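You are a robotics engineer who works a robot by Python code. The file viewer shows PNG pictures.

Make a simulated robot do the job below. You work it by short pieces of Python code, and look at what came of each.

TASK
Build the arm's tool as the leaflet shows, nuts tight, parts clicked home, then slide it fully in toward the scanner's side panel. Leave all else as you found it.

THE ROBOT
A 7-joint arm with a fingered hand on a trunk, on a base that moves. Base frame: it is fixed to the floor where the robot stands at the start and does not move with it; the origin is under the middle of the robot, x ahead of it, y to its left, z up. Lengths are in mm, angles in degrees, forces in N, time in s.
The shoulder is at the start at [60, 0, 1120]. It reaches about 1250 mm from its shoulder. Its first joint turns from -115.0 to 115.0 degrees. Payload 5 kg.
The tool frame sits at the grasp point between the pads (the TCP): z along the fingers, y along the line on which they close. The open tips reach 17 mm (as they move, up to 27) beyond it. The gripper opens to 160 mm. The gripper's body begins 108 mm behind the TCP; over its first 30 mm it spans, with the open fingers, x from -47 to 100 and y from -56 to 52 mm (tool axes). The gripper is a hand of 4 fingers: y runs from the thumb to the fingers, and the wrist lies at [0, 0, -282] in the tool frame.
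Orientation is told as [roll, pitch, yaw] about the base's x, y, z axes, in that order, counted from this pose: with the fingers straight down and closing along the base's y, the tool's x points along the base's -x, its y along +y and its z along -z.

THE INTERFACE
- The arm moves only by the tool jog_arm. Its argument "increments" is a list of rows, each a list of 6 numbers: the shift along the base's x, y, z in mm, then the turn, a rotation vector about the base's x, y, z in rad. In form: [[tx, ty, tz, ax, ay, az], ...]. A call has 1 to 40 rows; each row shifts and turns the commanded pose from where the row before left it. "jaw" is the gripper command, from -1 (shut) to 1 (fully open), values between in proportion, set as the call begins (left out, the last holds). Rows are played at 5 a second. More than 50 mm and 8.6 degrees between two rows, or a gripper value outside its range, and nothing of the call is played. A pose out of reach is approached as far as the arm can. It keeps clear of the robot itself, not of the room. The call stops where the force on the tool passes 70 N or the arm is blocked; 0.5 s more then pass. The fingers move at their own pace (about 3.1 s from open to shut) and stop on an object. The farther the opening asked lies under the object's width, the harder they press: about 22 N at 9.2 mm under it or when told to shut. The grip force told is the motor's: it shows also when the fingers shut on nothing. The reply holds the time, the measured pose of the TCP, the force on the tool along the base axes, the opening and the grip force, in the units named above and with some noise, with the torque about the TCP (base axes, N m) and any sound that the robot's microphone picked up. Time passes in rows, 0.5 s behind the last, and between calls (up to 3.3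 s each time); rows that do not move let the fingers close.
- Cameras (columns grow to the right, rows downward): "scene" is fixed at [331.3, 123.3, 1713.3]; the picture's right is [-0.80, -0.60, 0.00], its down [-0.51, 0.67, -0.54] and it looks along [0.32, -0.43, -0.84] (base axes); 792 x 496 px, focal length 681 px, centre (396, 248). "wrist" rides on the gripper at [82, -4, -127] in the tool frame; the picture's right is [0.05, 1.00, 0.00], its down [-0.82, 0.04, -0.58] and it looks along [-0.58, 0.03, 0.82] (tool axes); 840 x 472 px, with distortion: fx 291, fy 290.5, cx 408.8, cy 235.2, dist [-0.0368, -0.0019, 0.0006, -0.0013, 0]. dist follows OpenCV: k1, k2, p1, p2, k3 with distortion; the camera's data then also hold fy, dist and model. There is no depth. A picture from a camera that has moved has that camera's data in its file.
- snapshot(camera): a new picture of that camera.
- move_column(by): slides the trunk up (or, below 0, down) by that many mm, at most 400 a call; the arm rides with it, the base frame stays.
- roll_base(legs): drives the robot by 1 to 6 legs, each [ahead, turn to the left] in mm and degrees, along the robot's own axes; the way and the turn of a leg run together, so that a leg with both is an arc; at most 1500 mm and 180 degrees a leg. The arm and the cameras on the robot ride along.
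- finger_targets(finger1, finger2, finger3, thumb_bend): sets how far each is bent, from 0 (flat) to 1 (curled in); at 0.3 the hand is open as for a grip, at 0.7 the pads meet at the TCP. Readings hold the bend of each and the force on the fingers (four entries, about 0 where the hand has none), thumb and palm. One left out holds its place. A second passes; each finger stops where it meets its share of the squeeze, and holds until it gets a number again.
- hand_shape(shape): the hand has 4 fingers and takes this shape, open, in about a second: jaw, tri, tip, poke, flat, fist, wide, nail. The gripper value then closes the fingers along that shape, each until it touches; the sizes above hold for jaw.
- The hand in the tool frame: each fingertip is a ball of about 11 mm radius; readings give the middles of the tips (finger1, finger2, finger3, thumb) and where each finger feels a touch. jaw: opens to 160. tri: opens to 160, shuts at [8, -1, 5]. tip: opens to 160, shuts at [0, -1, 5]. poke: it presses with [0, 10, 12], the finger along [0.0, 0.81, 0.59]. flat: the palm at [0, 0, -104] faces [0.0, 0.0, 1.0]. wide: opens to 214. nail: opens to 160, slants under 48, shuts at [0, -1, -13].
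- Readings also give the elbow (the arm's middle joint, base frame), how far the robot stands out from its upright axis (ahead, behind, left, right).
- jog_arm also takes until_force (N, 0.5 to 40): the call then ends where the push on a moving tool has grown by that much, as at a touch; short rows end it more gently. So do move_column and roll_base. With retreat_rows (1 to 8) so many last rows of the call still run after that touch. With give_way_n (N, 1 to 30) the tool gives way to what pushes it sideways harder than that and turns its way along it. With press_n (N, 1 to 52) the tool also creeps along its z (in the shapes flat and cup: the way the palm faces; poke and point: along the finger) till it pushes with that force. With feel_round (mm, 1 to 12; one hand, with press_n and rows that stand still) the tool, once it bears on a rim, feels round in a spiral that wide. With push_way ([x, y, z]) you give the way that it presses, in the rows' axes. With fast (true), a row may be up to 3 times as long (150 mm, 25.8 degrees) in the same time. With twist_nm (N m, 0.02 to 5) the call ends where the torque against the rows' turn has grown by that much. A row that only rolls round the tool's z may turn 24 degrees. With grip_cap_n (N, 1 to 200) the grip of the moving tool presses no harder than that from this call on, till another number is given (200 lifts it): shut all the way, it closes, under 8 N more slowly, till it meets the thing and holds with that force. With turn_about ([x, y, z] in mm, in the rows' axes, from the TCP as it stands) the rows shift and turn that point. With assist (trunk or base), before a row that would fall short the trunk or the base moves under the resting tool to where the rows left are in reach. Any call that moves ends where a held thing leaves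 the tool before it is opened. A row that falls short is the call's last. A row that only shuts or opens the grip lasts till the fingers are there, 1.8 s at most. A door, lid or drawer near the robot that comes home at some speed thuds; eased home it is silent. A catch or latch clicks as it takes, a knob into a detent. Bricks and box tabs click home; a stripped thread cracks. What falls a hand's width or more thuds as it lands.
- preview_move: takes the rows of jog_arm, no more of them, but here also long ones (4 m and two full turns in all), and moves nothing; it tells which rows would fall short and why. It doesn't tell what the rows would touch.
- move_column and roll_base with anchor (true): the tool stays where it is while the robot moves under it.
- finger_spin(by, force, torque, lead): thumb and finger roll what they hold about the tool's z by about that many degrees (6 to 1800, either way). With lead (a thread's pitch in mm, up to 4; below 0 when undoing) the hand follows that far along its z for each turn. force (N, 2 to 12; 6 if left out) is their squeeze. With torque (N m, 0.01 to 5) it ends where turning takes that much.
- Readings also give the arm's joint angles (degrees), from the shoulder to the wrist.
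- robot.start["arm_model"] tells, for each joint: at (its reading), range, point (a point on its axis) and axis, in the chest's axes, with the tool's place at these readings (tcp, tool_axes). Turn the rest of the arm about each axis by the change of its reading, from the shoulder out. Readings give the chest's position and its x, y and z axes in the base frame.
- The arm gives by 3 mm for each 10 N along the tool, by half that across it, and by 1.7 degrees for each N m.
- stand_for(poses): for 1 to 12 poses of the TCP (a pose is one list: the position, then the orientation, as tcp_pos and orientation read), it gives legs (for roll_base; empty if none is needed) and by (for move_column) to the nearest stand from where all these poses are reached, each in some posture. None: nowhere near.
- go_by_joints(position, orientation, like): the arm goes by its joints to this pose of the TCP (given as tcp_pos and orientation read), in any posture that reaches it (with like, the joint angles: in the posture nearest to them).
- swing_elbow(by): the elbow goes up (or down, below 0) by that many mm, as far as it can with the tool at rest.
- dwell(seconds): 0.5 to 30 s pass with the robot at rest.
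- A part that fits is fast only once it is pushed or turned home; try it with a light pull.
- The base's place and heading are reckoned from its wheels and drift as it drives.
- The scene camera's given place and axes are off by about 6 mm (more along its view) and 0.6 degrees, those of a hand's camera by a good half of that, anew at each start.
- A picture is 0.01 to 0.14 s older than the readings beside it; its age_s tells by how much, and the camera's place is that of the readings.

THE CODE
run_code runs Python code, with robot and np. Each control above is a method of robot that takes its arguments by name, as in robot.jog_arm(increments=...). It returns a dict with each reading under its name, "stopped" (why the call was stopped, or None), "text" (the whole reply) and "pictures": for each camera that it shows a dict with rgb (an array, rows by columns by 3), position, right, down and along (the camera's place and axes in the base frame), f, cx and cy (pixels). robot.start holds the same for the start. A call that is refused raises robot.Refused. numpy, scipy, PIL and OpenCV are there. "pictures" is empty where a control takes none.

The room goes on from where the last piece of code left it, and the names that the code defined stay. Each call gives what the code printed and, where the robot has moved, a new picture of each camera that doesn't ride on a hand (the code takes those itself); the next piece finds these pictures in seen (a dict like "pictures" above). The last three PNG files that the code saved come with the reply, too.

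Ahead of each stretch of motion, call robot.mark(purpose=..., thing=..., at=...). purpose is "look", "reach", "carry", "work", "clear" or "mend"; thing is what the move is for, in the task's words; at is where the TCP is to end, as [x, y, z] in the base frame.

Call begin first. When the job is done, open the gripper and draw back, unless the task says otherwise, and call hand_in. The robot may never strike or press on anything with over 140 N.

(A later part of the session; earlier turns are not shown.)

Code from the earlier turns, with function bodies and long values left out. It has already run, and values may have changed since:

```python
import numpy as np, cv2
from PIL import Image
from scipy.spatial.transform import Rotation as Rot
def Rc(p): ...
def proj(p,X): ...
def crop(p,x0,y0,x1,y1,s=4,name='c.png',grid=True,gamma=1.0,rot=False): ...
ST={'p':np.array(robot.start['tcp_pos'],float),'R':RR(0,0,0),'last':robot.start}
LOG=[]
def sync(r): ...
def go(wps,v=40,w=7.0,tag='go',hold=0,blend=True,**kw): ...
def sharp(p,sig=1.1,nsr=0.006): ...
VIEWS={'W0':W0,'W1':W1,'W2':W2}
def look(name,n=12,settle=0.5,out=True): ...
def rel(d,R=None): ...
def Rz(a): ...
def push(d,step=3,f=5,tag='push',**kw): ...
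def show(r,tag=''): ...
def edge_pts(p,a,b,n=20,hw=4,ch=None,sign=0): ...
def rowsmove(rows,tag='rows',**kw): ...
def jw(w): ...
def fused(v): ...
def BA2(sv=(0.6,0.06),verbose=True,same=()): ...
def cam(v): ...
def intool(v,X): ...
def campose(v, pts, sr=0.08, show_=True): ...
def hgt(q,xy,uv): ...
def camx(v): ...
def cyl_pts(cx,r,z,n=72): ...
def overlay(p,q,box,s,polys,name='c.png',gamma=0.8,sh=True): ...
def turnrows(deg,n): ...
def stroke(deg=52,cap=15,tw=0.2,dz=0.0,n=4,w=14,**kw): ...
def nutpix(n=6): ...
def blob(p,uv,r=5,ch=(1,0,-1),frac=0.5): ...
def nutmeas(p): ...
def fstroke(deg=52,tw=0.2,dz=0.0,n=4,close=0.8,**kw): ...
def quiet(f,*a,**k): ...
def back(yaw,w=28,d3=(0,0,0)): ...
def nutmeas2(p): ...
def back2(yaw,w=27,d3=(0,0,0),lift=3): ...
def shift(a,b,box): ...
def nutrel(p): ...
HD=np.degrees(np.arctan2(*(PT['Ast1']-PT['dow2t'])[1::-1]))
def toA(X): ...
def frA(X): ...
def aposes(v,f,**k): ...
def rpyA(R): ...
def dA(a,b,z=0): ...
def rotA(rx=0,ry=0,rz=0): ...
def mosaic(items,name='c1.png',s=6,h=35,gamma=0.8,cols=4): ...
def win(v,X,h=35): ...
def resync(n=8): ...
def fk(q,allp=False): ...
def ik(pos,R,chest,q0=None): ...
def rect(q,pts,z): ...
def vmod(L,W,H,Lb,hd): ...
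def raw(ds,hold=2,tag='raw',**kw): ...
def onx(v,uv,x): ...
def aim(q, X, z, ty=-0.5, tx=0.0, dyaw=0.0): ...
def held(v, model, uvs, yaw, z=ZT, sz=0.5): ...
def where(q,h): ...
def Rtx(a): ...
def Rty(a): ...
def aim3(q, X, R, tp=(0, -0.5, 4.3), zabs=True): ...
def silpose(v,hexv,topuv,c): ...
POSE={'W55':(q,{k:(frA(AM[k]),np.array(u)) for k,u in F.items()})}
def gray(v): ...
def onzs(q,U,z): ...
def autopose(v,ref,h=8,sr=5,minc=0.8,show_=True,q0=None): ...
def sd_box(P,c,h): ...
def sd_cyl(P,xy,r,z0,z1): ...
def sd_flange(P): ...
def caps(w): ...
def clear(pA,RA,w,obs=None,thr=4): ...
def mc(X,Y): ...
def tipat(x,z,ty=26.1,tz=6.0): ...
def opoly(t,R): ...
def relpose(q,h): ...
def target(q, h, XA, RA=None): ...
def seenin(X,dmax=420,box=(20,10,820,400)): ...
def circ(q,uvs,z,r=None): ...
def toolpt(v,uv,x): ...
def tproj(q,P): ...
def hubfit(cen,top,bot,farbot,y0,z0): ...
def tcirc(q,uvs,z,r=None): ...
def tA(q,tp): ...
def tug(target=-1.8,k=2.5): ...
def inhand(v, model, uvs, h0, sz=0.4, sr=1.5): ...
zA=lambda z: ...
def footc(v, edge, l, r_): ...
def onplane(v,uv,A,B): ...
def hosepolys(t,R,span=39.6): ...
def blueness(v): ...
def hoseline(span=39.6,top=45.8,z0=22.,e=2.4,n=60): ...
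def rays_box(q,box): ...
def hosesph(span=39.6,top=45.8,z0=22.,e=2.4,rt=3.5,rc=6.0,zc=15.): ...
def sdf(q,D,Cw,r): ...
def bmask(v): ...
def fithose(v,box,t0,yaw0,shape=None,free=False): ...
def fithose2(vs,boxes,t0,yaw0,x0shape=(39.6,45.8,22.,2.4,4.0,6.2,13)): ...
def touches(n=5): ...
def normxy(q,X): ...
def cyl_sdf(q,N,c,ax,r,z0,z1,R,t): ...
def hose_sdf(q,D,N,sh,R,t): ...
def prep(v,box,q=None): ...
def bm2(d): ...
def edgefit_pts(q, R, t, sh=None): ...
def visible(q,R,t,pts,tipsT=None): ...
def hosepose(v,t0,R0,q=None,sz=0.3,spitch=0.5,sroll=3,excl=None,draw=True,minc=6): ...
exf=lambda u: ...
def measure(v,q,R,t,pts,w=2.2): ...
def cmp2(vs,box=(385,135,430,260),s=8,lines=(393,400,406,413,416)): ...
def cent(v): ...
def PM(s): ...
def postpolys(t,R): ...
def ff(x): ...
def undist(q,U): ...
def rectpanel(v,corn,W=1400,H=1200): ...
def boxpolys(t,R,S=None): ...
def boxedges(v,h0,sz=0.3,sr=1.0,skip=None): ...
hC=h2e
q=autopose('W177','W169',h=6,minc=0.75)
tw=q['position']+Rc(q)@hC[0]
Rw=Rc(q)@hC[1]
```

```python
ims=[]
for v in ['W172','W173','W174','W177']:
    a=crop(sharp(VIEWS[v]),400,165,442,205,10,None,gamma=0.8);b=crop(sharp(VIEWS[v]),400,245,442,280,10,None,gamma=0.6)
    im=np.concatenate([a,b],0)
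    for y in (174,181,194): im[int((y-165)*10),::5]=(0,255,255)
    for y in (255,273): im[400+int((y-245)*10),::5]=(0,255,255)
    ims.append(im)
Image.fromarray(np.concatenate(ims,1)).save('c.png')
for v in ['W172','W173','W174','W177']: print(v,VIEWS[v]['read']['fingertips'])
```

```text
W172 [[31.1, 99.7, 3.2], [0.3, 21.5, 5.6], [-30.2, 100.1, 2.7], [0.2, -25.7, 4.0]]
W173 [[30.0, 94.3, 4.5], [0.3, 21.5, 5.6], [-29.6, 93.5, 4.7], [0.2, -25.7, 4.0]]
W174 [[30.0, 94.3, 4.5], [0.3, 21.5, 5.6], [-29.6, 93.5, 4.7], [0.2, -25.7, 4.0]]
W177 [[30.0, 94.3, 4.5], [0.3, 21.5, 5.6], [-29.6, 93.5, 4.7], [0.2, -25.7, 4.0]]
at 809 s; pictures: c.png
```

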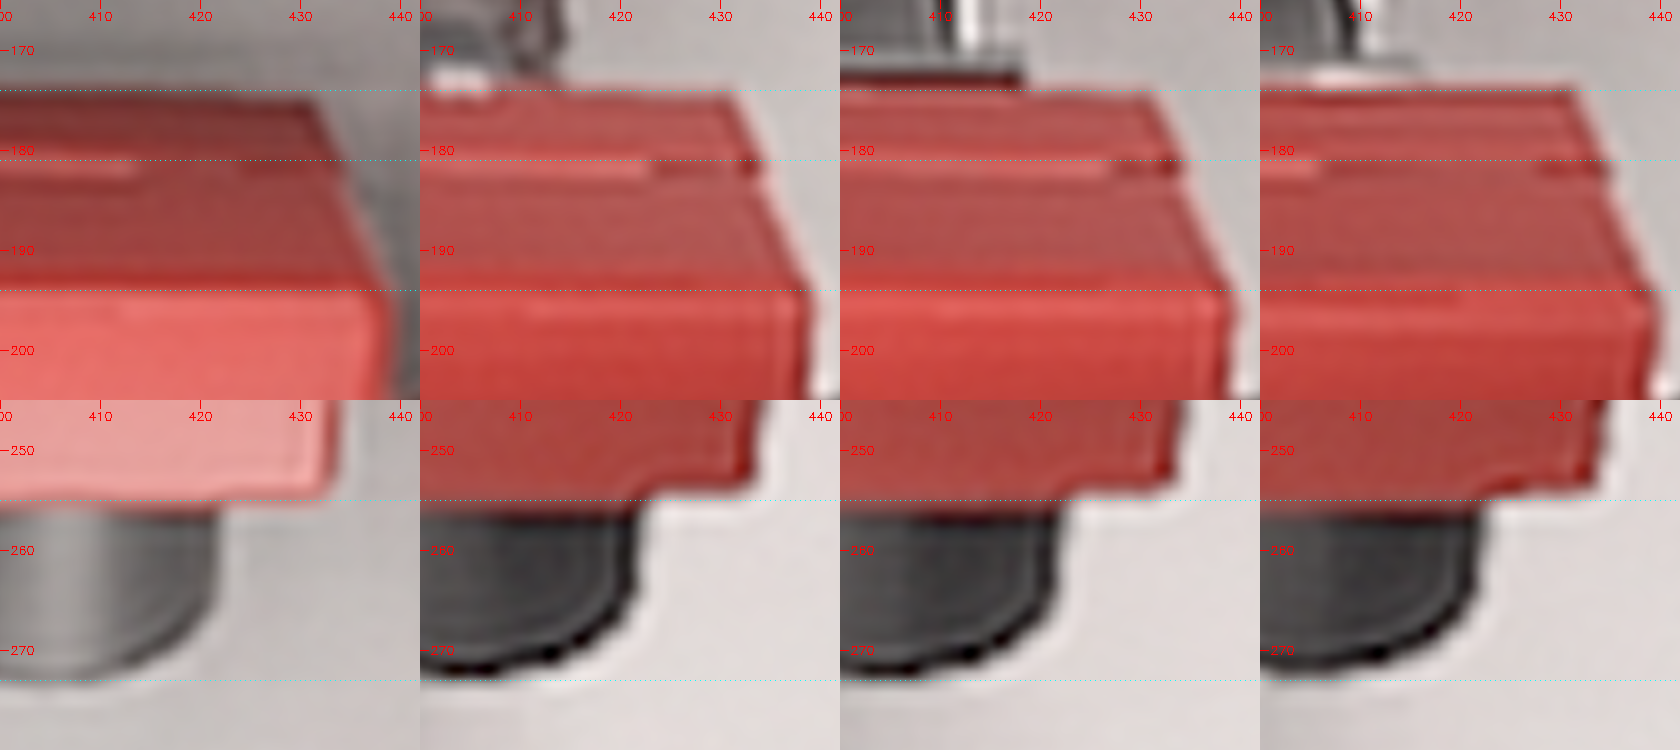

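```python
q=POSE['W177'][0];tw=q['position']+Rc(q)@hC[0];Rw=Rc(q)@hC[1]
piv=np.array([3.0,0,17.]);dR=Rot.from_euler('y',1.5,degrees=True).as_matrix()
tw2=tw+Rw@(piv-dR@piv);hC2=((tw2-q['position'])@Rc(q),Rc(q).T@Rw@dR);where(q,hC2)
bax=Rz(HD)[:,1];Rcmd=Rot.from_rotvec(np.radians(-1.2)*bax).as_matrix()@ST['R']
r=go([rel(dA(0.1,-0.3,1.4),Rcmd)],v=1.0,w=0.8,hold=2)
look('W178',out=False)
q=autopose('W178','W169',h=6,minc=0.75);where(q,hC2)
```

```text
part in A [33.83 44.79 88.81] [0.21 1.26 0.11]
go t 810.3 pos [601.9, -486.4, 983.7] ori [3.6, 4.3, -85.9] F [0.7, 0.5, -0.3] T [0.04, -0.05, 0.01] w 25.7 g 12.1
   >> mean force: [0.29, -0.18, -0.32] | touch: [-, [0.1, 14.0, 6.3], -, [-0.1, -16.2, 4.2]]
   err [-2.44 -0.49 -4.98] q [45.0, 38.7, 4.3, 84.9, 3.5, 57.0, -47.8]
W178 tcp [601.9, -486.3, 983.7] [3.6, 4.3, -85.9] camtcp [ 603.25 -487.03  983.38] [  3.59   4.32 -85.9 ] w 25.7 F [0.2, 0.9, 0.7]
 matched ['ledR', 'ledL', 'sRfr', 'sRfl', 'sRrl', 'bRR', 'cFL', 'footL', 'footR', 'sLfl', 'sLfr', 'pinR', 'pinL']
 campose W178 [ 0.55 -0.26  0.84  0.05 -0.01  0.07] T [ 603.18 -486.76  984.55] res [0.5 0.5 0.4 0.2 0.3 2.1 0.3 0.7 0.5 0.1 0.1 0.1 0.1]
 part in A [35.11 44.66 90.19] [-0.1   0.18  0.04]
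at 811 s; pictures: scene
```

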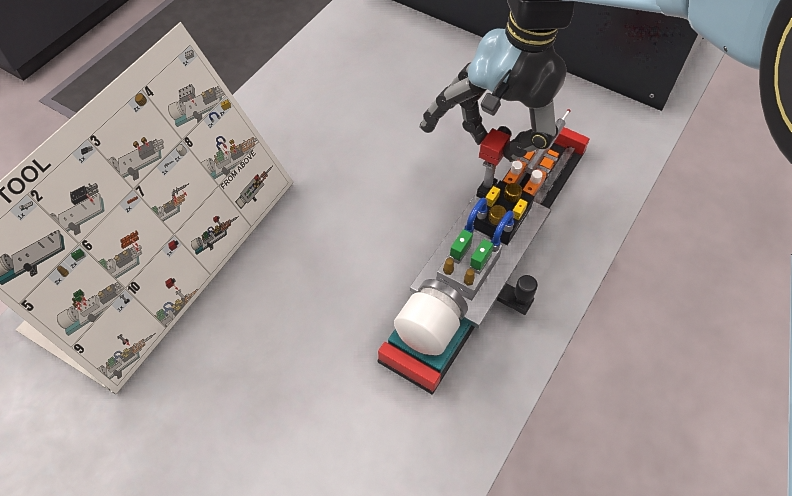

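```python
r=raw([dA(-0.25,-0.2,-1.0),dA(0,0,-1.0),dA(0,0,-1.0)],hold=2)
look('W179',out=False)
q=autopose('W179','W169',h=6,minc=0.75);where(q,hC2)
```

```text
raw t 811.9 pos [602.5, -485.5, 980.5] ori [3.6, 4.3, -85.9] F [-0.9, 0.1, 0.3] T [-0.03, 0.02, 0.01] w 25.7 g 12.1
   >> mean force: [-0.84, 0.2, -0.34] | touch: [-, [-0.1, 13.6, 6.4], -, [0.1, -16.3, 4.4]]
W179 tcp [602.5, -485.6, 980.4] [3.6, 4.3, -85.9] camtcp [ 603.36 -485.22  980.29] [  3.69   4.49 -85.88] w 25.7 F [-0.4, 0.1, -0.7]
 matched ['ledR', 'ledL', 'sRfr', 'sRfl', 'sRrl', 'bRR', 'cFL', 'footL', 'footR', 'sLfl', 'sLfr', 'pinR', 'pinL']
 campose W179 [ 0.03 -0.67  1.35 -0.   -0.02  0.11] T [ 603.1  -486.08  981.86] res [0.2 0.2 0.4 0.1 0.3 2.4 0.4 0.6 0.3 0.5 0.1 0.2 0.4]
 part in A [34.4  44.65 87.5 ] [-0.04  0.23  0.09]
at 812 s; pictures: scene
```

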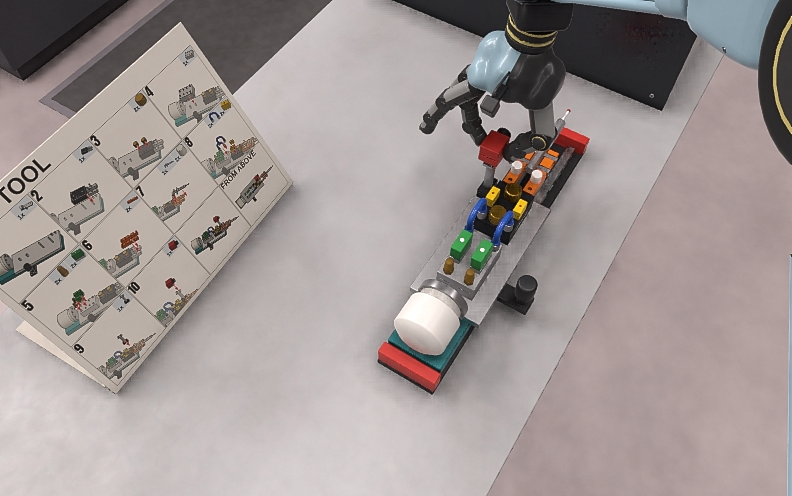

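```python
r=raw([dA(0,-0.4,-1.3),dA(0,0,-1.4),dA(0,0,-1.4)],hold=2)
look('W180',out=False)
q=autopose('W180','W169',h=6,minc=0.75);where(q,hC2)
```

```text
raw t 813.5 pos [602.3, -485.9, 977.5] ori [3.6, 4.3, -85.9] F [-1.1, 1.3, -0.9] T [0.04, 0.03, -0.03] w 25.4 g 12.5
   >> mean force: [-0.24, 0.16, -0.09] | touch: [-, [-0.5, 14.5, 6.1], -, [0.8, -16.1, 4.1]]
W180 tcp [602.4, -485.9, 977.5] [3.6, 4.3, -85.9] camtcp [ 601.78 -485.39  977.15] [  3.64   4.42 -85.94] w 25.4 F [-1.0, 0.1, -0.8]
 matched ['ledR', 'ledL', 'sRfr', 'sRfl', 'sRrl', 'bRR', 'cFL', 'footL', 'footR', 'sLfl', 'sLfr', 'pinR', 'pinL']
 campose W180 [ 0.66 -0.56  0.52  0.01 -0.    0.14] T [ 602.97 -486.17  978.09] res [0.1 0.2 0.6 0.3 0.5 2.4 0.5 0.5 0.5 0.5 0.2 0.3 0.4]
 part in A [34.5  44.5  83.72] [-0.08  0.2   0.08]
at 814 s; pictures: scene
```

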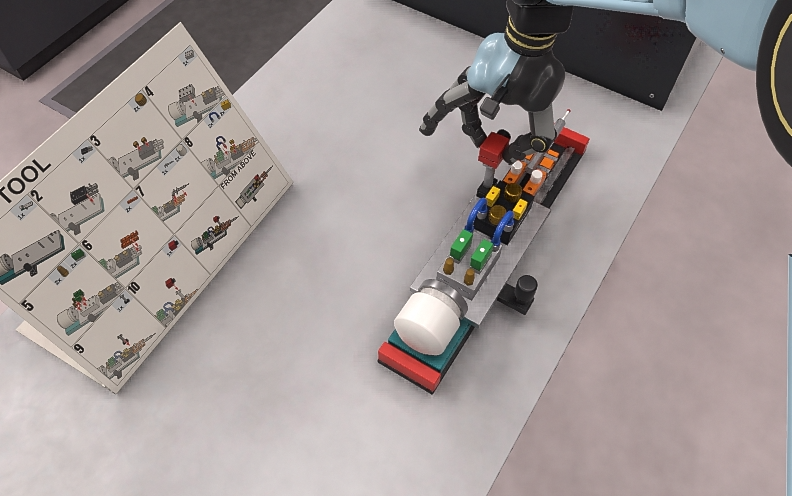

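```python
robot.mark(purpose='work',thing='red camera',at=[602.4,-485.9,971.5])
r=push(dA(0,-0.15,-15),step=1.5,f=14)
look('W181',out=False)
print(ST['last']['text'][:520])
q=autopose('W181','W169',h=6,minc=0.75);where(q,hC2)
tw=q['position']+Rc(q)@hC2[0];Rw=Rc(q)@hC2[1]
overlay(VIEWS['W181'],q,(345,105,475,280),6,boxpolys(tw,Rw))
```

```text
push t 816.4 pos [600.9, -486.1, 972.7] ori [3.8, 4.2, -85.8] F [-0.7, 0.3, 3.5] T [0.02, 0.01, 0.04] w 26.0 g 12.4
   >> touch: [-, [-0.6, 14.3, 6.5], -, [0.3, -14.4, 3.9]] | heard: snap, pop | stopped in row 10: the force on the tool changed by as much as was asked; the commanded pose now lies on the row's line, as far along as the tool got
W181 tcp [600.9, -486.1, 972.8] [3.8, 4.2, -85.8] camtcp [ 601.37 -485.9   971.38] [  3.73   4.42 -85.94] w 26.0 F [0.6, 0.2, 3.5]
clock: 816.9
tcp_pos: [600.9, -486.1, 972.8]
orientation: [3.8, 4.2, -85.8]
force: [0.6, 0.2, 3.5]
mean force: [0.08, 0.34, 3.26]
torque: [-0.02, -0.03, 0.01]
gripper_width: 26.0
grip_force: 11.9
shape: tip
bend: [0.28, 0.64, 0.28, 0.63]
finger forces: [0.0, 11.0, 0.0, 0.0, 11.0, 0.1]
fingertips: [[30.0, 94.3, 4.5], [0.7, 23.0, 5.9], [-29.6, 93.5, 4.7], [0.1, -24.6, 2.3]]
touch: [-, [0.8, 15.0, 5.4], -, [0.7, -14.5, 3.8]]
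joint angles: [45.1, 39.2, 4.3, 85.6, 3.5, 55.8, -47.9]
elbow: [277.1, -244.4, 1481.5]
trunk t
 matched ['ledR', 'ledL', 'sRfr', 'sRfl', 'sRrl', 'bRR', 'cFL', 'footL', 'footR', 'sLfl', 'sLfr', 'pinL']
 campose W181 [ 0.71 -0.2   1.26  0.03 -0.01  0.12] T [ 602.01 -486.09  973.93] res [0.3 0.1 0.5 0.2 0.2 2.4 0.1 1.2 0.3 0.4 0.3 0. ]
 part in A [34.34 43.6  79.56] [0.06 0.18 0.09]
at 817 s; pictures: scene, c.png
```

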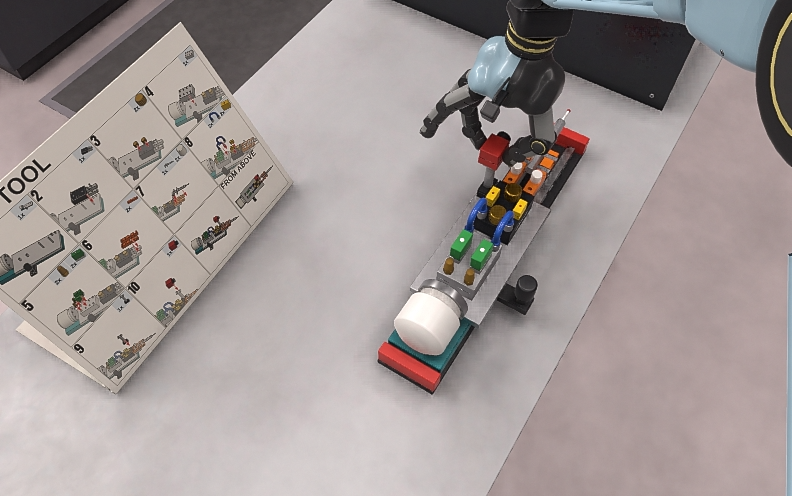

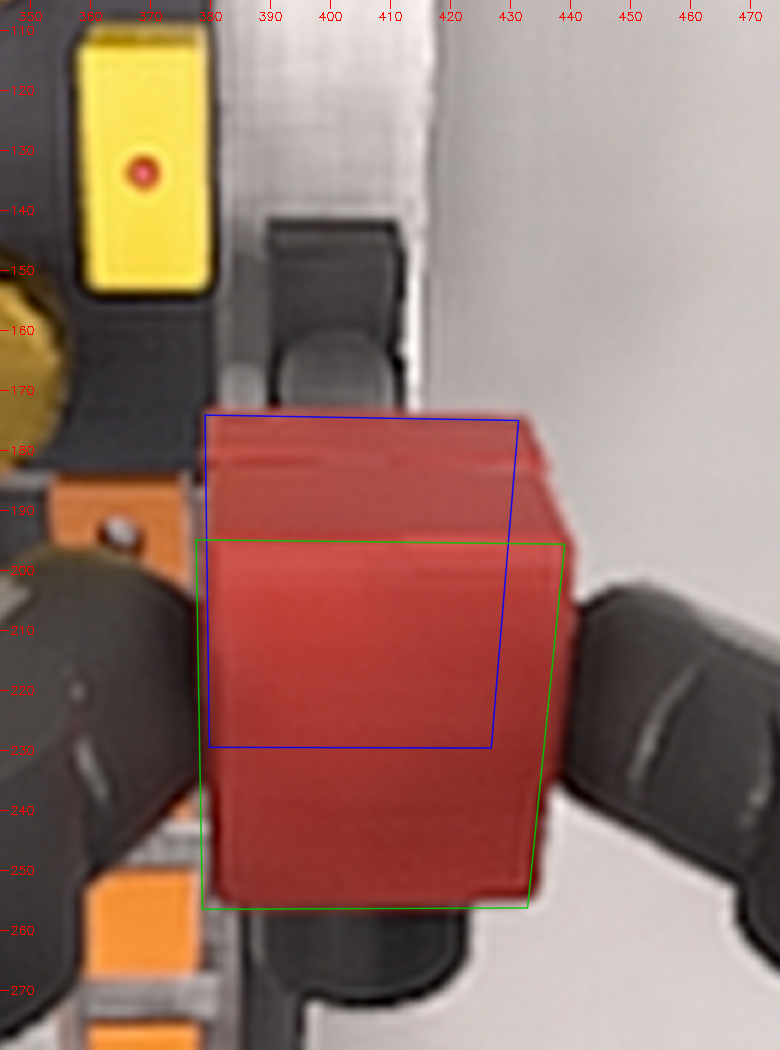

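```python
robot.mark(purpose='mend',thing='red camera',at=[601,-486,976])
r=raw([[0,0,1.0],[0,0,1.0]],hold=2)
r=raw([[0,0,0.8]],hold=2)
look('W182',out=False)
q=autopose('W182','W169',h=6,minc=0.75);where(q,hC2)
overlay(VIEWS['W182'],q,(365,125,450,210),10,postpolys(frA([34.55,44.35,0]),Rz(HD))[:2])
```

```text
raw t 817.8 pos [601.6, -485.6, 972.2] ori [3.6, 4.3, -85.9] F [-0.6, -0.1, -1.2] T [-0.02, 0.02, 0.01] w 25.9 g 11.7
   >> mean force: [0.02, -0.31, 0.22] | touch: [-, [-0.3, 15.6, 5.7], -, [-0.2, -14.7, 4.4]]
raw t 818.5 pos [601.7, -485.7, 972.2] ori [3.6, 4.3, -85.9] F [-0.3, 0.0, -1.9] T [-0.03, -0.01, -0.02] w 25.9 g 12.5
   >> mean force: [0.15, 0.59, -1.43] | touch: [-, [0.1, 15.4, 5.8], -, [0.0, -15.2, 3.9]]
W182 tcp [601.7, -485.8, 972.3] [3.6, 4.3, -85.9] camtcp [ 602.69 -485.5   972.53] [  3.71   4.45 -85.89] w 25.9 F [0.0, 0.1, -1.0]
 matched ['ledR', 'ledL', 'sRfr', 'sRfl', 'sRrl', 'bRR', 'cFL', 'footL', 'footR', 'sLfl', 'sLfr', 'pinL']
 campose W182 [ 0.58 -0.47  1.7   0.04  0.    0.13] T [ 602.89 -486.01  974.11] res [0.4 0.3 0.4 0.1 0.1 2.1 0.1 1.2 0.9 0.1 0.3 0.1]
 part in A [34.31 44.45 79.75] [-0.05  0.25  0.1 ]
at 819 s; pictures: scene, c.png
```

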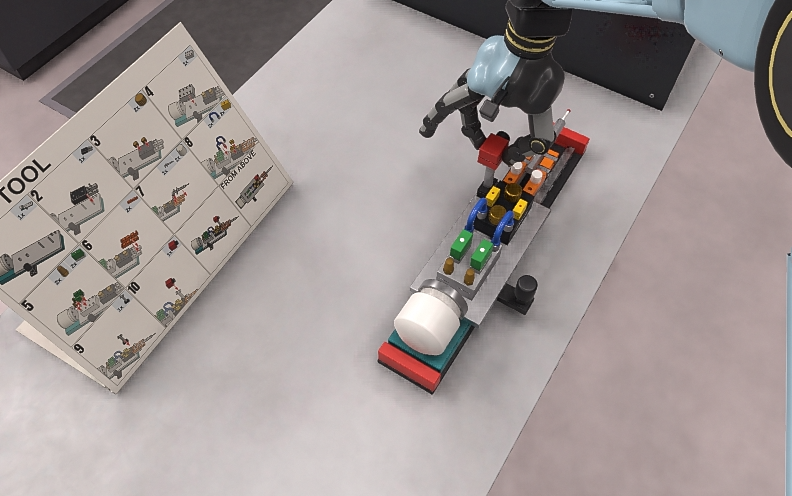

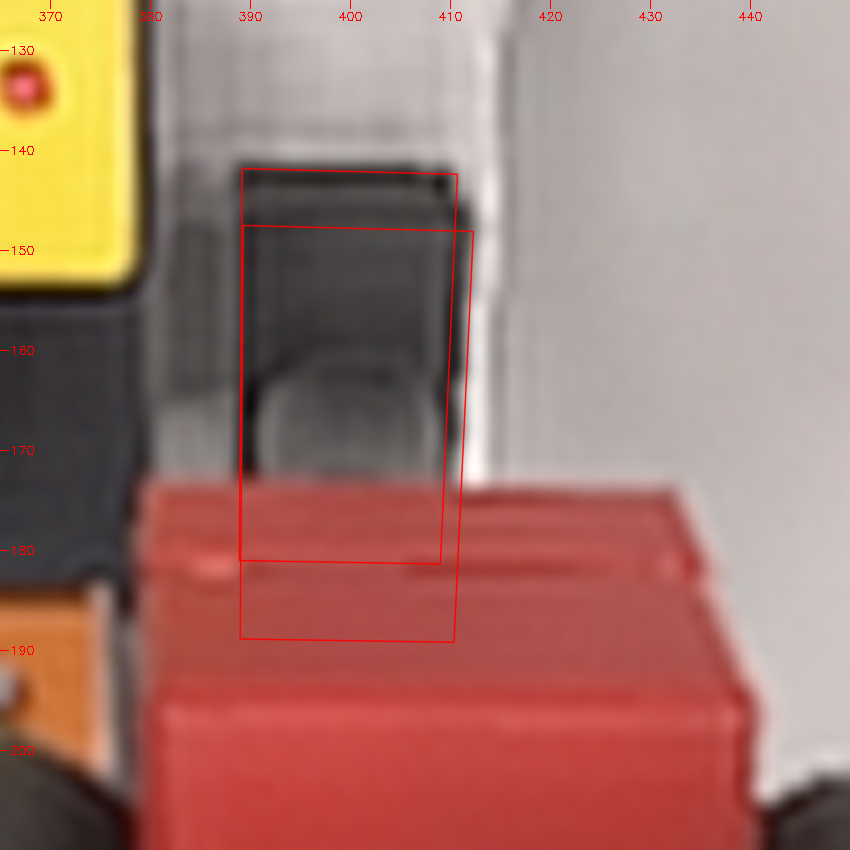

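```python
r=raw([[0,0,0.9]],hold=3)
look('W183',out=False)
q=autopose('W183','W169',h=6,minc=0.75);where(q,hC2)
print(ST['last']['mean force'])
```

```text
raw t 819.9 pos [601.8, -484.0, 975.1] ori [3.6, 4.2, -85.9] F [-0.7, 0.0, -1.2] T [0.0, -0.02, 0.04] w 25.9 g 12.5
   >> mean force: [0.36, 0.17, -1.2] | touch: [-, [0.6, 15.1, 6.2], -, [0.1, -15.0, 4.0]]
W183 tcp [601.8, -484.0, 975.1] [3.6, 4.2, -85.9] camtcp [ 601.21 -484.48  974.3 ] [  3.64   4.47 -85.92] w 25.9 F [-0.3, -0.1, -1.1]
 matched ['ledR', 'ledL', 'sRfr', 'sRfl', 'sRrl', 'bRR', 'cFL', 'footL', 'footR', 'sLfl', 'sLfr', 'pinL']
 campose W183 [ 0.96 -1.27  0.72  0.06  0.    0.15] T [ 602.68 -485.3   975.75] res [0.3 0.4 0.4 0.4 0.1 1.7 0.1 1.2 1.  0.6 0.1 0.3]
 part in A [33.59 44.28 81.39] [-0.08  0.24  0.1 ]
[0.49, 0.51, -1.25]
at 820 s; pictures: scene
```

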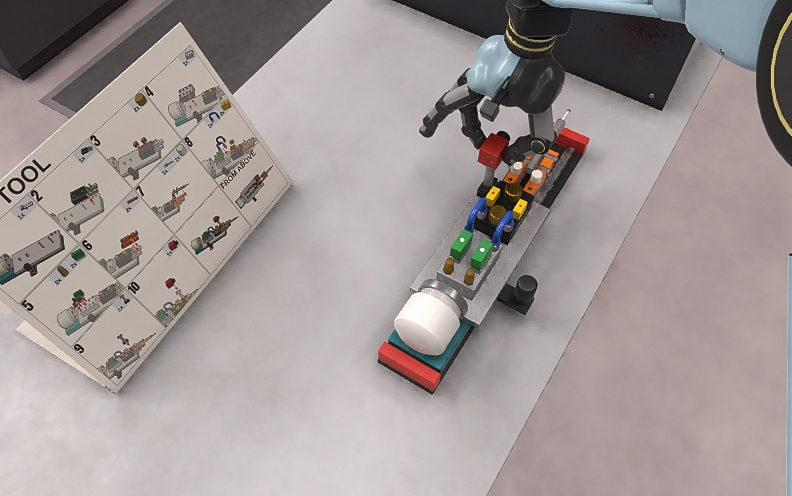

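```python
ims=[]
for v in ['W177','W181','W182','W183']:
    qq=POSE[v][0];out=crop(sharp(VIEWS[v]),375,130,420,180,9,None,gamma=0.6)
    for P,col in postpolys(frA([34.3,44.2,0]),Rz(HD))[:2]:
        uv=(proj(qq,P)-np.array([375,130]))*9;cv2.polylines(out,[np.int32(np.round(uv*16))],True,col,1,cv2.LINE_AA,4)
    ims.append(out)
Image.fromarray(np.concatenate(ims,1)).save('c.png')
print(type(LOG),len(LOG),type(LOG[0]))
idx=[i for i,l in enumerate(LOG) if 'pop' in str(l)];print(idx)
for l in LOG[idx[0]-3:idx[0]+14]:
    r_=l[1] if isinstance(l,(tuple,list)) else l
    print(l[0] if isinstance(l,(tuple,list)) else '',str(r_).replace('\n',' | ')[:170], [x for x in str(r_).split('\n') if 'heard' in x][:1] if isinstance(r_,str) else '')
```

```text
<class 'list'> 378 <class 'tuple'>
[293, 374]
raw {'stopped': None, 'text': "clock: 660.5\ntcp_pos: [577.1, -450.2, 929.7]\norientation: [5.4, 0.0, 94.5]\nforce: [0.8, 0.3, 0.2]\ntorque: [0.03, 0.0, 0.0]\ngripper_width:  
raw {'stopped': None, 'text': "clock: 662.3\ntcp_pos: [577.4, -450.9, 925.1]\norientation: [5.4, 0.0, 94.5]\nforce: [-1.6, 0.6, 0.3]\nmean force: [-1.12, -1.06, 0.06]\ntorque 
raw {'stopped': None, 'text': "clock: 664.0\ntcp_pos: [576.7, -451.8, 920.4]\norientation: [5.3, 0.1, 94.5]\nforce: [0.0, 0.3, 9.6]\nmean force: [-0.53, 0.82, 9.76]\ntorque:  
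raw {'stopped': None, 'text': "clock: 665.2\ntcp_pos: [577.5, -450.7, 925.1]\norientation: [5.4, 0.0, 94.5]\nforce: [-0.5, -1.2, -0.6]\nmean force: [-0.24, -0.27, -0.64]\ntor 
raw {'stopped': None, 'text': "clock: 666.1\ntcp_pos: [576.1, -450.2, 928.9]\norientation: [5.4, 0.1, 94.5]\nforce: [-0.1, -0.7, -0.2]\ntorque: [0.02, 0.01, -0.03]\ngripper_w 
raw {'stopped': None, 'text': "clock: 667.4\ntcp_pos: [576.8, -450.4, 924.6]\norientation: [5.4, 0.0, 94.5]\nforce: [0.4, -0.5, -0.8]\ntorque: [0.0, 0.0, 0.05]\ngripper_width 
raw {'stopped': None, 'text': "clock: 668.9\ntcp_pos: [577.3, -451.8, 922.6]\norientation: [5.3, 0.1, 94.5]\nforce: [0.7, -1.7, 9.2]\nmean force: [1.14, -1.68, 9.7]\ntorque:  
unload {'stopped': None, 'text': "clock: 669.8\ntcp_pos: [577.2, -451.9, 923.0]\norientation: [5.3, 0.0, 94.5]\nforce: [1.5, 1.2, 2.6]\nmean force: [1.23, 0.63, 3.18]\ntorque: [ 
tug {'stopped': None, 'text': "clock: 670.5\ntcp_pos: [576.6, -451.1, 921.9]\norientation: [5.4, 0.0, 94.5]\nforce: [1.9, 1.3, 0.3]\nmean force: [1.66, 1.28, 0.81]\ntorque: [ 
tug {'stopped': None, 'text': "clock: 671.2\ntcp_pos: [576.6, -451.1, 922.1]\norientation: [5.4, 0.0, 94.5]\nforce: [0.5, 1.2, -2.0]\nmean force: [0.38, 0.7, -1.77]\ntorque:  
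grip {'stopped': None, 'text': "clock: 672.7\ntcp_pos: [576.3, -451.1, 921.0]\norientation: [5.4, 0.0, 94.5]\nforce: [0.8, 0.2, -0.1]\nmean force: [0.03, 0.21, -0.19]\ntorque: 
go {'stopped': None, 'text': "clock: 673.8\ntcp_pos: [578.3, -451.1, 954.1]\norientation: [5.3, 0.1, 94.5]\nforce: [-0.4, -0.1, -0.8]\ntorque: [-0.01, -0.02, -0.02]\ngripper 
go {'stopped': None, 'text': "clock: 679.5\ntcp_pos: [671.4, -85.7, 882.8]\norientation: [5.0, -0.1, -82.2]\nforce: [0.5, -0.7, 0.5]\ntorque: [0.01, 0.01, -0.03]\ngripper_wi 
go {'stopped': None, 'text': "clock: 681.5\ntcp_pos: [673.2, -85.1, 840.6]\norientation: [5.5, -0.1, -83.4]\nforce: [0.2, 0.4, 4.3]\nmean force: [-0.66, 0.06, 3.0]\ntorque:  
 {'stopped': None, 'text': "clock: 683.6\ntcp_pos: [673.3, -85.1, 840.1]\norientation: [5.6, -0.1, -83.4]\nforce: [-0.7, 0.2, -1.5]\nmean force: [0.04, 0.2, 0.05]\ntorque: 
go {'stopped': None, 'text': "clock: 687.1\ntcp_pos: [533.0, -454.0, 950.7]\norientation: [5.4, -0.2, -84.1]\nforce: [0.0, -0.3, 0.3]\ntorque: [0.0, 0.02, 0.03]\ngripper_wid 
go {'stopped': None, 'text': "clock: 688.6\ntcp_pos: [532.5, -456.4, 931.0]\norientation: [5.4, -0.2, -84.6]\nforce: [-0.1, 0.0, 0.0]\ntorque: [0.03, 0.03, 0.01]\ngripper_wi
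at 820 s; pictures: c.png
```

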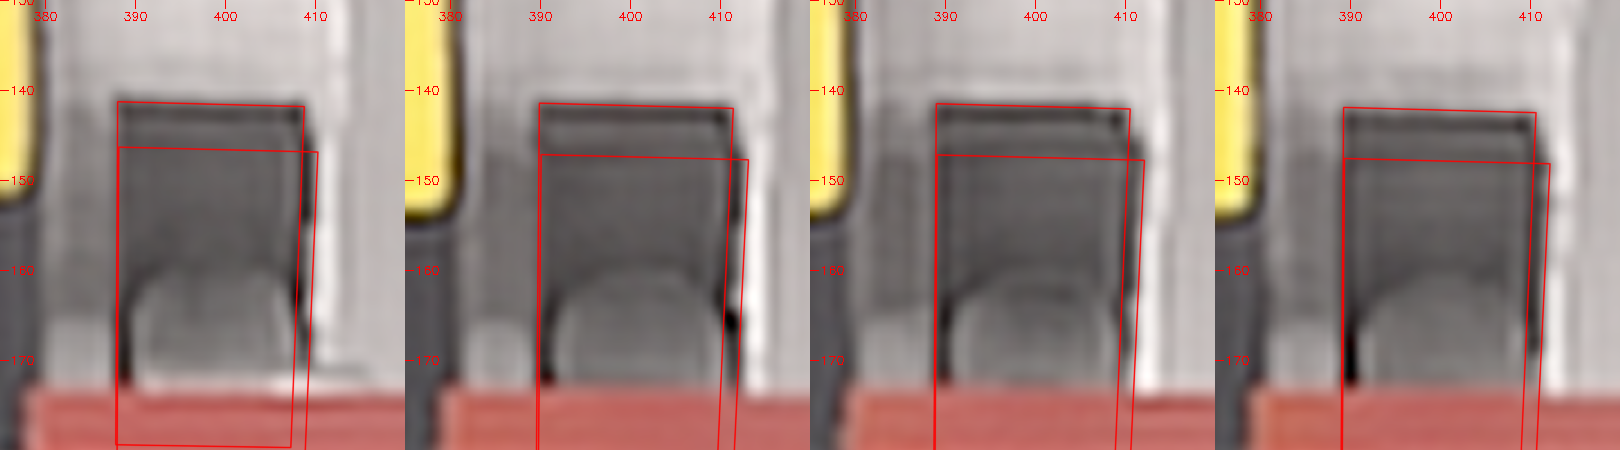

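```python
robot.mark(purpose='mend',thing='post',at=[601.8,-485.5,972.5])
r=raw([[0,0,1.8],[0,0,1.8],[0,0,1.7]],hold=2)
look('W184',settle=0,out=False)
q=autopose('W184','W169',h=6,minc=0.75);where(q,hC2)
overlay(VIEWS['W184'],q,(365,125,450,210),8,postpolys(frA([34.3,44.2,0]),Rz(HD))[:2])
print(ST['last']['fingertips'])
```

```text
raw t 821.5 pos [600.5, -484.7, 979.4] ori [3.6, 4.2, -85.9] F [0.5, 0.2, -1.5] T [0.01, -0.03, -0.03] w 25.7 g 12.0
   >> mean force: [0.47, 0.51, -1.03] | touch: [-, [-0.6, 14.9, 5.6], -, [0.1, -15.3, 4.5]]
W184 tcp [600.5, -484.7, 979.4] [3.6, 4.2, -85.9] camtcp [ 600.89 -485.18  978.4 ] [  3.75   4.4  -85.82] w 25.7 F [0.5, 0.2, -1.5]
 matched ['ledR', 'ledL', 'sRfr', 'sRfl', 'sRrl', 'bRR', 'cFL', 'footL', 'footR', 'sLfl', 'sLfr', 'pinR', 'pinL']
 campose W184 [ 0.91 -0.74  1.84  0.07 -0.01  0.17] T [ 601.82 -485.45  981.12] res [0.4 0.3 0.6 0.3 0.1 1.9 0.3 2.2 2.2 0.8 0.2 0.2 0.3]
 part in A [33.68 43.43 86.76] [-0.01  0.21  0.17]
[[30.0, 94.3, 4.5], [0.7, 23.0, 5.9], [-29.6, 93.5, 4.7], [0.1, -24.6, 2.3]]
at 822 s; pictures: scene, c.png
```

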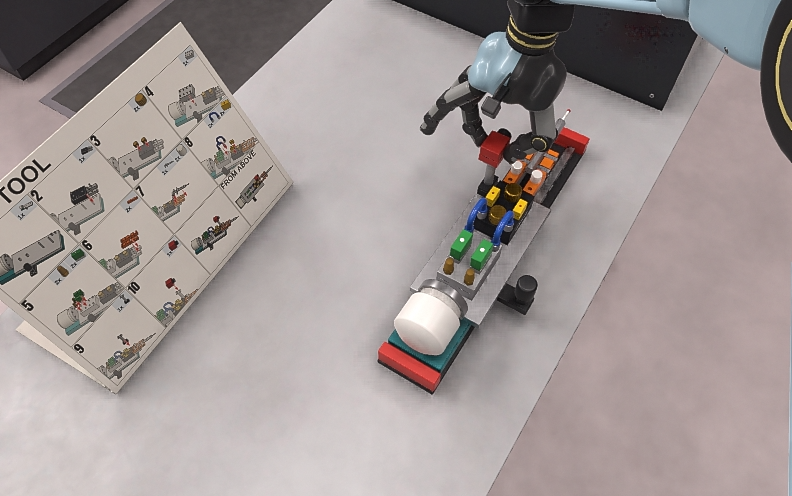

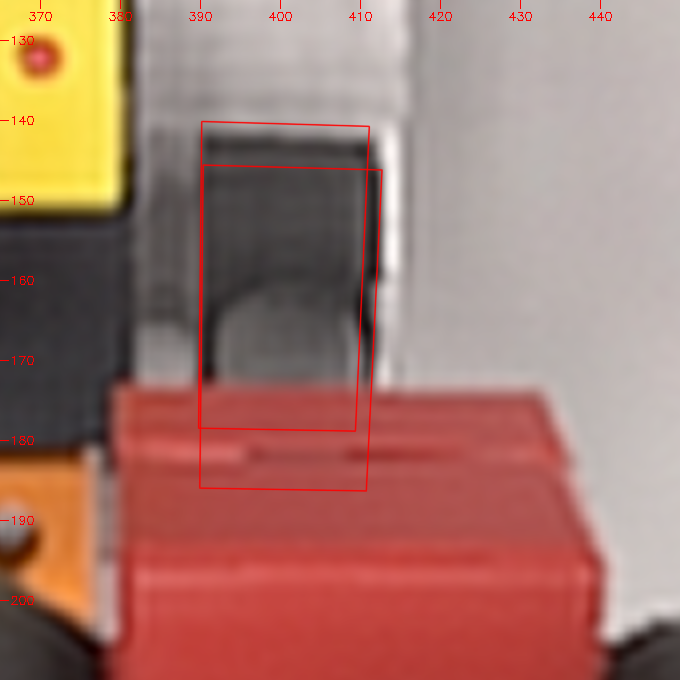

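```python
POSE['W169'][1].pop('cFL',None);FOOT={k:POSE['W169'][1].pop(k) for k in ('footL','footR')}
r=raw([dA(0.2,0.1,-2),dA(0,0,-2),dA(0,0,-2),dA(0,0,-1.6)],hold=3)
look('W185',settle=0,out=False)
q=autopose('W185','W169',h=6,minc=0.75);where(q,hC2)
print(ST['last']['fingertips'])
```

```text
raw t 823.0 pos [600.9, -485.8, 972.1] ori [3.6, 4.2, -85.9] F [0.5, -0.6, 1.9] T [0.02, -0.01, -0.01] w 25.7 g 11.9
   >> mean force: [0.03, -0.03, 2.77] | touch: [-, [0.5, 15.0, 6.1], -, [0.1, -15.5, 3.7]]
W185 tcp [600.9, -485.8, 972.1] [3.6, 4.2, -85.9] camtcp [ 601.43 -487.29  973.81] [  3.66   4.38 -85.94] w 25.7 F [0.5, -0.6, 1.9]
 matched ['ledR', 'ledL', 'sRfr', 'sRfl', 'sRrl', 'bRR', 'sLfl', 'sLfr', 'pinL']
 campose W185 [ 0.99 -0.1   2.05  0.01 -0.    0.1 ] T [ 602.26 -486.5   974.5 ] res [0.2 0.1 0.4 0.1 0.4 2.9 0.6 0.2 0.1]
 part in A [34.79 43.77 80.14] [-0.07  0.14  0.04]
[[30.0, 94.3, 4.5], [0.7, 23.0, 5.9], [-29.6, 93.5, 4.7], [0.1, -24.6, 2.3]]
at 823 s; pictures: scene
```

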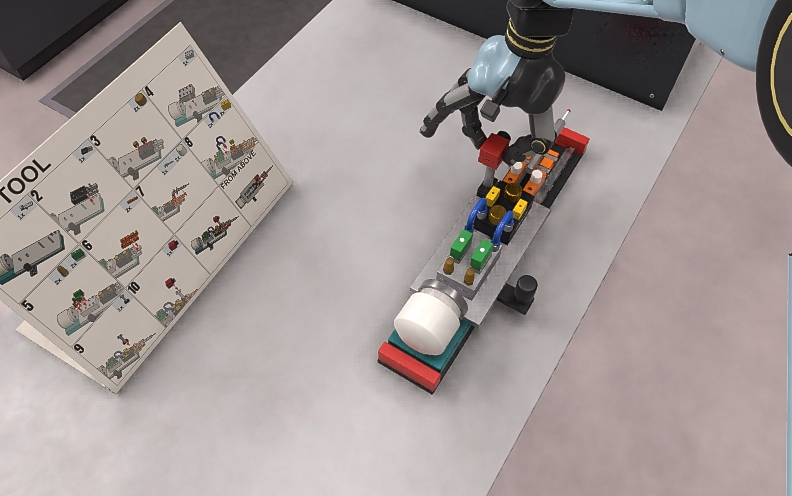

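```python
for i in range(4):
    r=raw([[0,0,-1.0]]*(2 if i==0 else 1),hold=2)
    F=r['mean force']
    if 'heard' in r['text'] or np.hypot(F[0],F[1])>1.6 or F[2]>13: break
print(r['fingertips'])
```

```text
raw t 823.9 pos [601.1, -485.6, 972.2] ori [3.6, 4.1, -85.9] F [-0.2, 0.8, 5.1] T [0.0, -0.01, 0.0] w 25.8 g 11.8
   >> mean force: [-0.22, 0.03, 4.63] | touch: [-, [0.4, 14.7, 5.4], -, [0.1, -15.2, 3.9]]
raw t 824.6 pos [601.1, -485.7, 972.0] ori [3.6, 4.1, -85.9] F [-1.2, 0.7, 7.2] T [0.03, -0.05, -0.01] w 25.9 g 12.3
   >> mean force: [-0.47, 1.37, 7.11] | touch: [-, [-0.5, 14.9, 5.9], -, [0.2, -14.5, 4.1]]
raw t 825.3 pos [601.1, -485.8, 971.7] ori [3.6, 4.1, -85.9] F [-1.8, 0.8, 9.8] T [0.03, 0.0, 0.01] w 26.2 g 12.3
   >> mean force: [-0.81, 1.01, 9.16] | touch: [-, [0.0, 14.9, 6.7], -, [-1.0, -14.4, 3.4]]
raw t 826.0 pos [601.1, -485.8, 971.7] ori [3.7, 4.1, -85.9] F [-1.2, 1.3, 9.8] T [0.01, 0.0, 0.03] w 26.2 g 11.3
   >> mean force: [-0.84, 0.73, 9.18] | touch: [-, [-0.3, 14.3, 6.1], -, [0.4, -14.9, 4.5]]
[[30.0, 94.3, 4.5], [0.7, 23.0, 5.9], [-29.6, 93.5, 4.7], [0.1, -24.6, 2.3]]
at 826 s; pictures: scene
```

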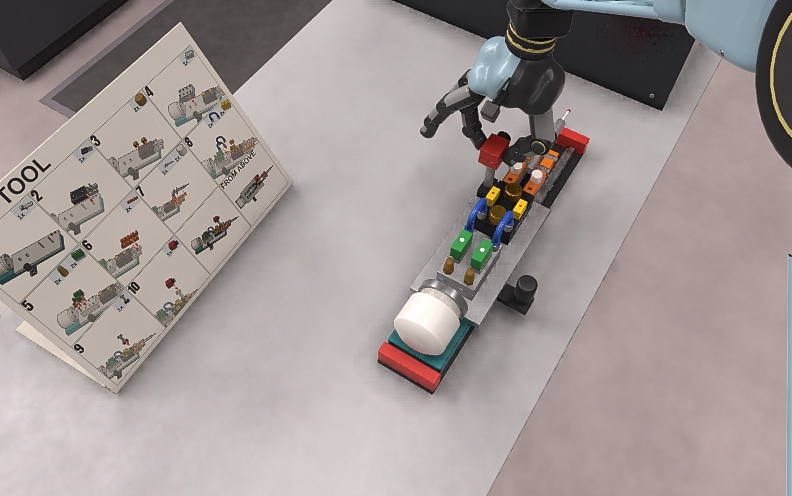

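```python
for i in range(3):
    F=ST['last']['mean force']
    d=np.r_[np.clip(np.array(F[:2])*0.25,-0.3,0.3),-1.0]
    r=raw([d],hold=2)
    F=r['mean force']
    if 'heard' in r['text'] or np.hypot(F[0],F[1])>2.0 or F[2]>16: break
print(r['fingertips'])
```

```text
raw t 826.7 pos [600.2, -485.7, 971.1] ori [3.7, 4.1, -85.9] F [-1.3, 1.8, 11.6] T [0.03, -0.03, 0.01] w 25.9 g 12.0
   >> mean force: [-1.06, 1.33, 11.49] | touch: [-, [0.2, 14.6, 6.5], -, [-0.1, -15.5, 4.1]]
raw t 827.4 pos [599.9, -485.3, 970.8] ori [3.8, 4.1, -86.0] F [0.8, 0.9, 13.8] T [0.02, -0.02, 0.0] w 26.0 g 12.0
   >> mean force: [-0.42, 0.75, 12.99] | touch: [-, [0.0, 15.3, 6.0], -, [-0.1, -14.8, 4.0]]
raw t 828.1 pos [599.9, -485.5, 970.6] ori [3.8, 4.1, -86.0] F [-1.5, 1.1, 15.0] T [-0.01, -0.06, -0.01] w 26.1 g 11.7
   >> mean force: [-0.8, 1.4, 15.08] | touch: [-, [-0.5, 15.0, 6.0], -, [0.0, -14.8, 3.8]]
[[30.0, 94.3, 4.5], [0.7, 23.0, 5.9], [-29.6, 93.5, 4.7], [0.1, -24.6, 2.3]]
at 828 s; pictures: scene
```

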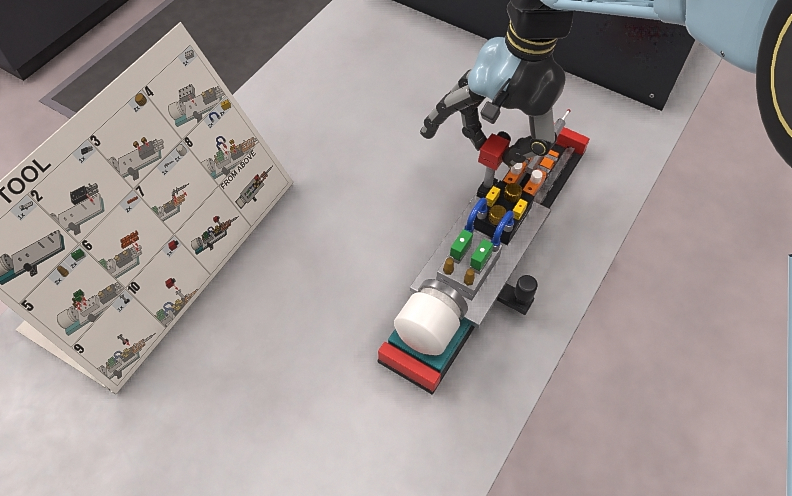

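```python
look('W186',settle=0,out=False)
q=autopose('W186','W169',h=6,minc=0.75);where(q,hC2)
ims=[]
for v in ['W177','W180','W182','W185','W186']:
    qq=POSE[v][0];out=crop(sharp(VIEWS[v]),372,130,445,262,5,None,gamma=0.6)
    for P,col in postpolys(frA([34.3,44.2,0]),Rz(HD))[:2]+boxpolys(frA([34.5,44.3,79.5]),Rz(HD)):
        uv=(proj(qq,P)-np.array([372,130]))*5;cv2.polylines(out,[np.int32(np.round(uv*16))],True,col,1,cv2.LINE_AA,4)
    ims.append(out)
Image.fromarray(np.concatenate(ims,1)).save('c.png')
for i in range(289,298): print(i,LOG[i][0],[x for x in LOG[i][1]['text'].split('\n') if x.startswith(('heard','tcp_pos','force','clock'))])
```

```text
W186 tcp [599.9, -485.5, 970.6] [3.8, 4.1, -86.0] camtcp [ 601.15 -486.36  971.53] [  4.     4.27 -85.82] w 26.1 F [-1.5, 1.1, 15.0]
 matched ['ledR', 'ledL', 'sRfr', 'sRfl', 'sRrl', 'bRR', 'sLfl', 'sLfr', 'pinL']
 campose W186 [ 1.   -0.67  1.41  0.01 -0.    0.09] T [ 601.59 -486.51  972.26] res [0.2 0.2 0.3 0.1 0.1 2.3 0.4 0.2 0. ]
 part in A [34.79 43.21 77.89] [0.21 0.02 0.05]
289 go ['clock: 659.5', 'tcp_pos: [576.1, -451.8, 931.1]', 'force: [0.7, 0.7, 0.4]']
290 raw ['clock: 660.5', 'tcp_pos: [577.1, -450.2, 929.7]', 'force: [0.8, 0.3, 0.2]']
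291 raw ['clock: 662.3', 'tcp_pos: [577.4, -450.9, 925.1]', 'force: [-1.6, 0.6, 0.3]']
292 raw ['clock: 664.0', 'tcp_pos: [576.7, -451.8, 920.4]', 'force: [0.0, 0.3, 9.6]', 'heard: snap']
293 raw ['clock: 665.2', 'tcp_pos: [577.5, -450.7, 925.1]', 'force: [-0.5, -1.2, -0.6]', 'heard: pop']
294 raw ['clock: 666.1', 'tcp_pos: [576.1, -450.2, 928.9]', 'force: [-0.1, -0.7, -0.2]']
295 raw ['clock: 667.4', 'tcp_pos: [576.8, -450.4, 924.6]', 'force: [0.4, -0.5, -0.8]']
296 raw ['clock: 668.9', 'tcp_pos: [577.3, -451.8, 922.6]', 'force: [0.7, -1.7, 9.2]', 'heard: snap']
297 unload ['clock: 669.8', 'tcp_pos: [577.2, -451.9, 923.0]', 'force: [1.5, 1.2, 2.6]']
at 828 s; pictures: c.png
```

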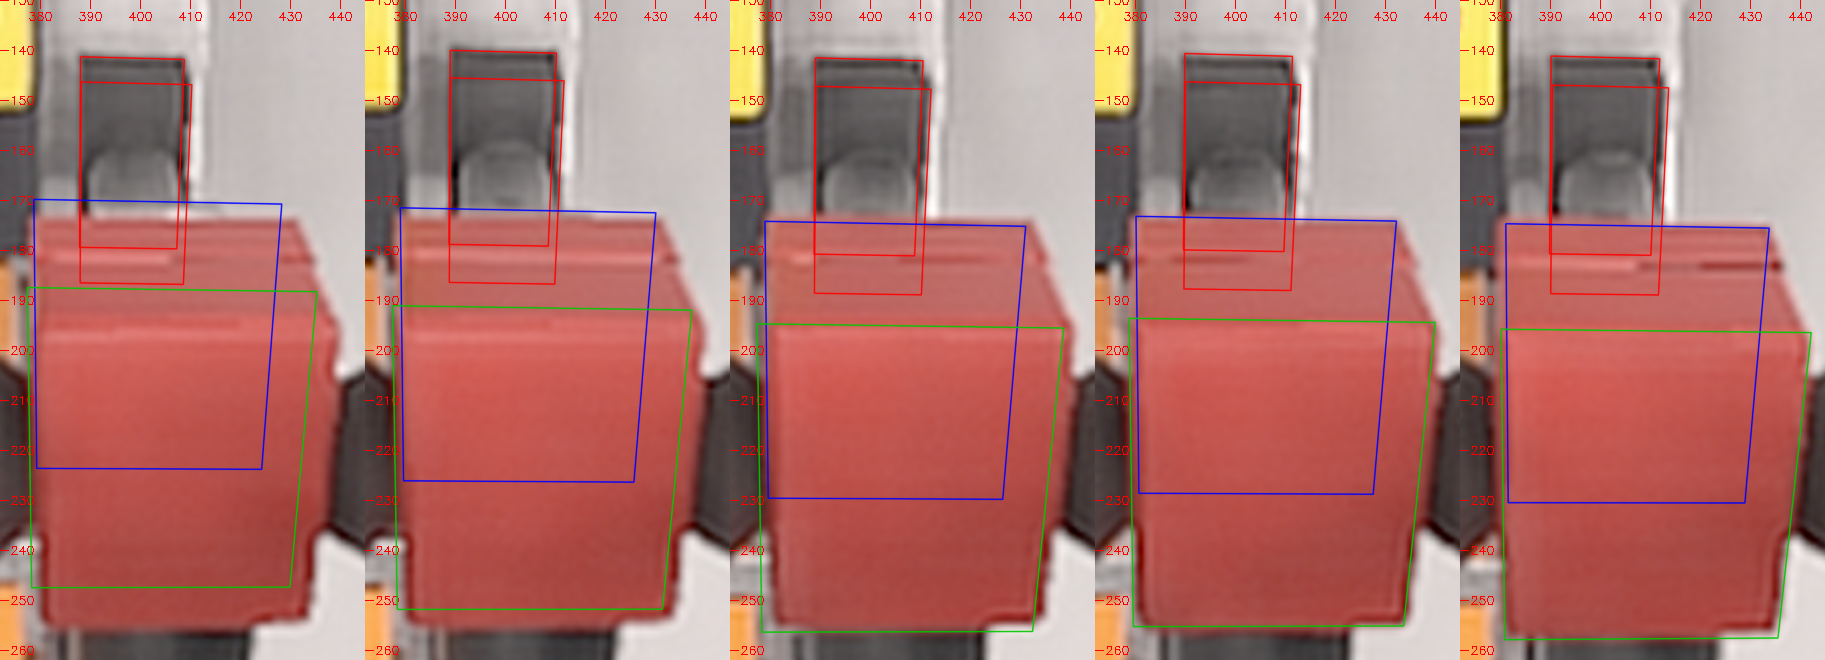

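```python
for i in range(3):
    F=ST['last']['mean force']
    d=np.r_[np.clip(np.array(F[:2])*0.15,-0.25,0.25),-1.1]
    r=raw([d],hold=2)
    F=r['mean force']
    if 'heard' in r['text'] or np.hypot(F[0],F[1])>2.5 or F[2]>21: break
print(r['fingertips'])
```

```text
raw t 829.0 pos [600.1, -486.5, 970.6] ori [3.8, 4.1, -86.0] F [0.2, -0.1, 16.2] T [0.03, -0.02, 0.02] w 26.8 g 12.1
   >> mean force: [-1.93, 0.39, 16.93] | touch: [-, [0.0, 14.7, 5.9], -, [-0.8, -14.7, 4.4]]
raw t 829.7 pos [600.2, -486.4, 970.3] ori [3.8, 4.1, -86.0] F [-1.5, -1.7, 18.0] T [0.03, -0.02, -0.02] w 26.9 g 12.0
   >> mean force: [-1.68, -0.39, 17.2] | touch: [-, [-0.6, 14.7, 6.0], -, [-0.7, -14.9, 3.6]]
raw t 830.7 pos [600.7, -485.4, 969.3] ori [3.8, 4.1, -85.8] F [-0.1, -0.7, 17.3] T [-0.01, 0.03, 0.02] w 29.2 g 12.1
   >> mean force: [-0.27, -1.17, 17.44] | touch: [-, [-0.1, 14.3, 5.0], -, [0.1, -15.3, 2.9]]
[[30.0, 94.3, 4.5], [0.4, 21.8, 4.9], [-29.6, 93.5, 4.7], [0.1, -24.7, 2.2]]
at 831 s; pictures: scene
```

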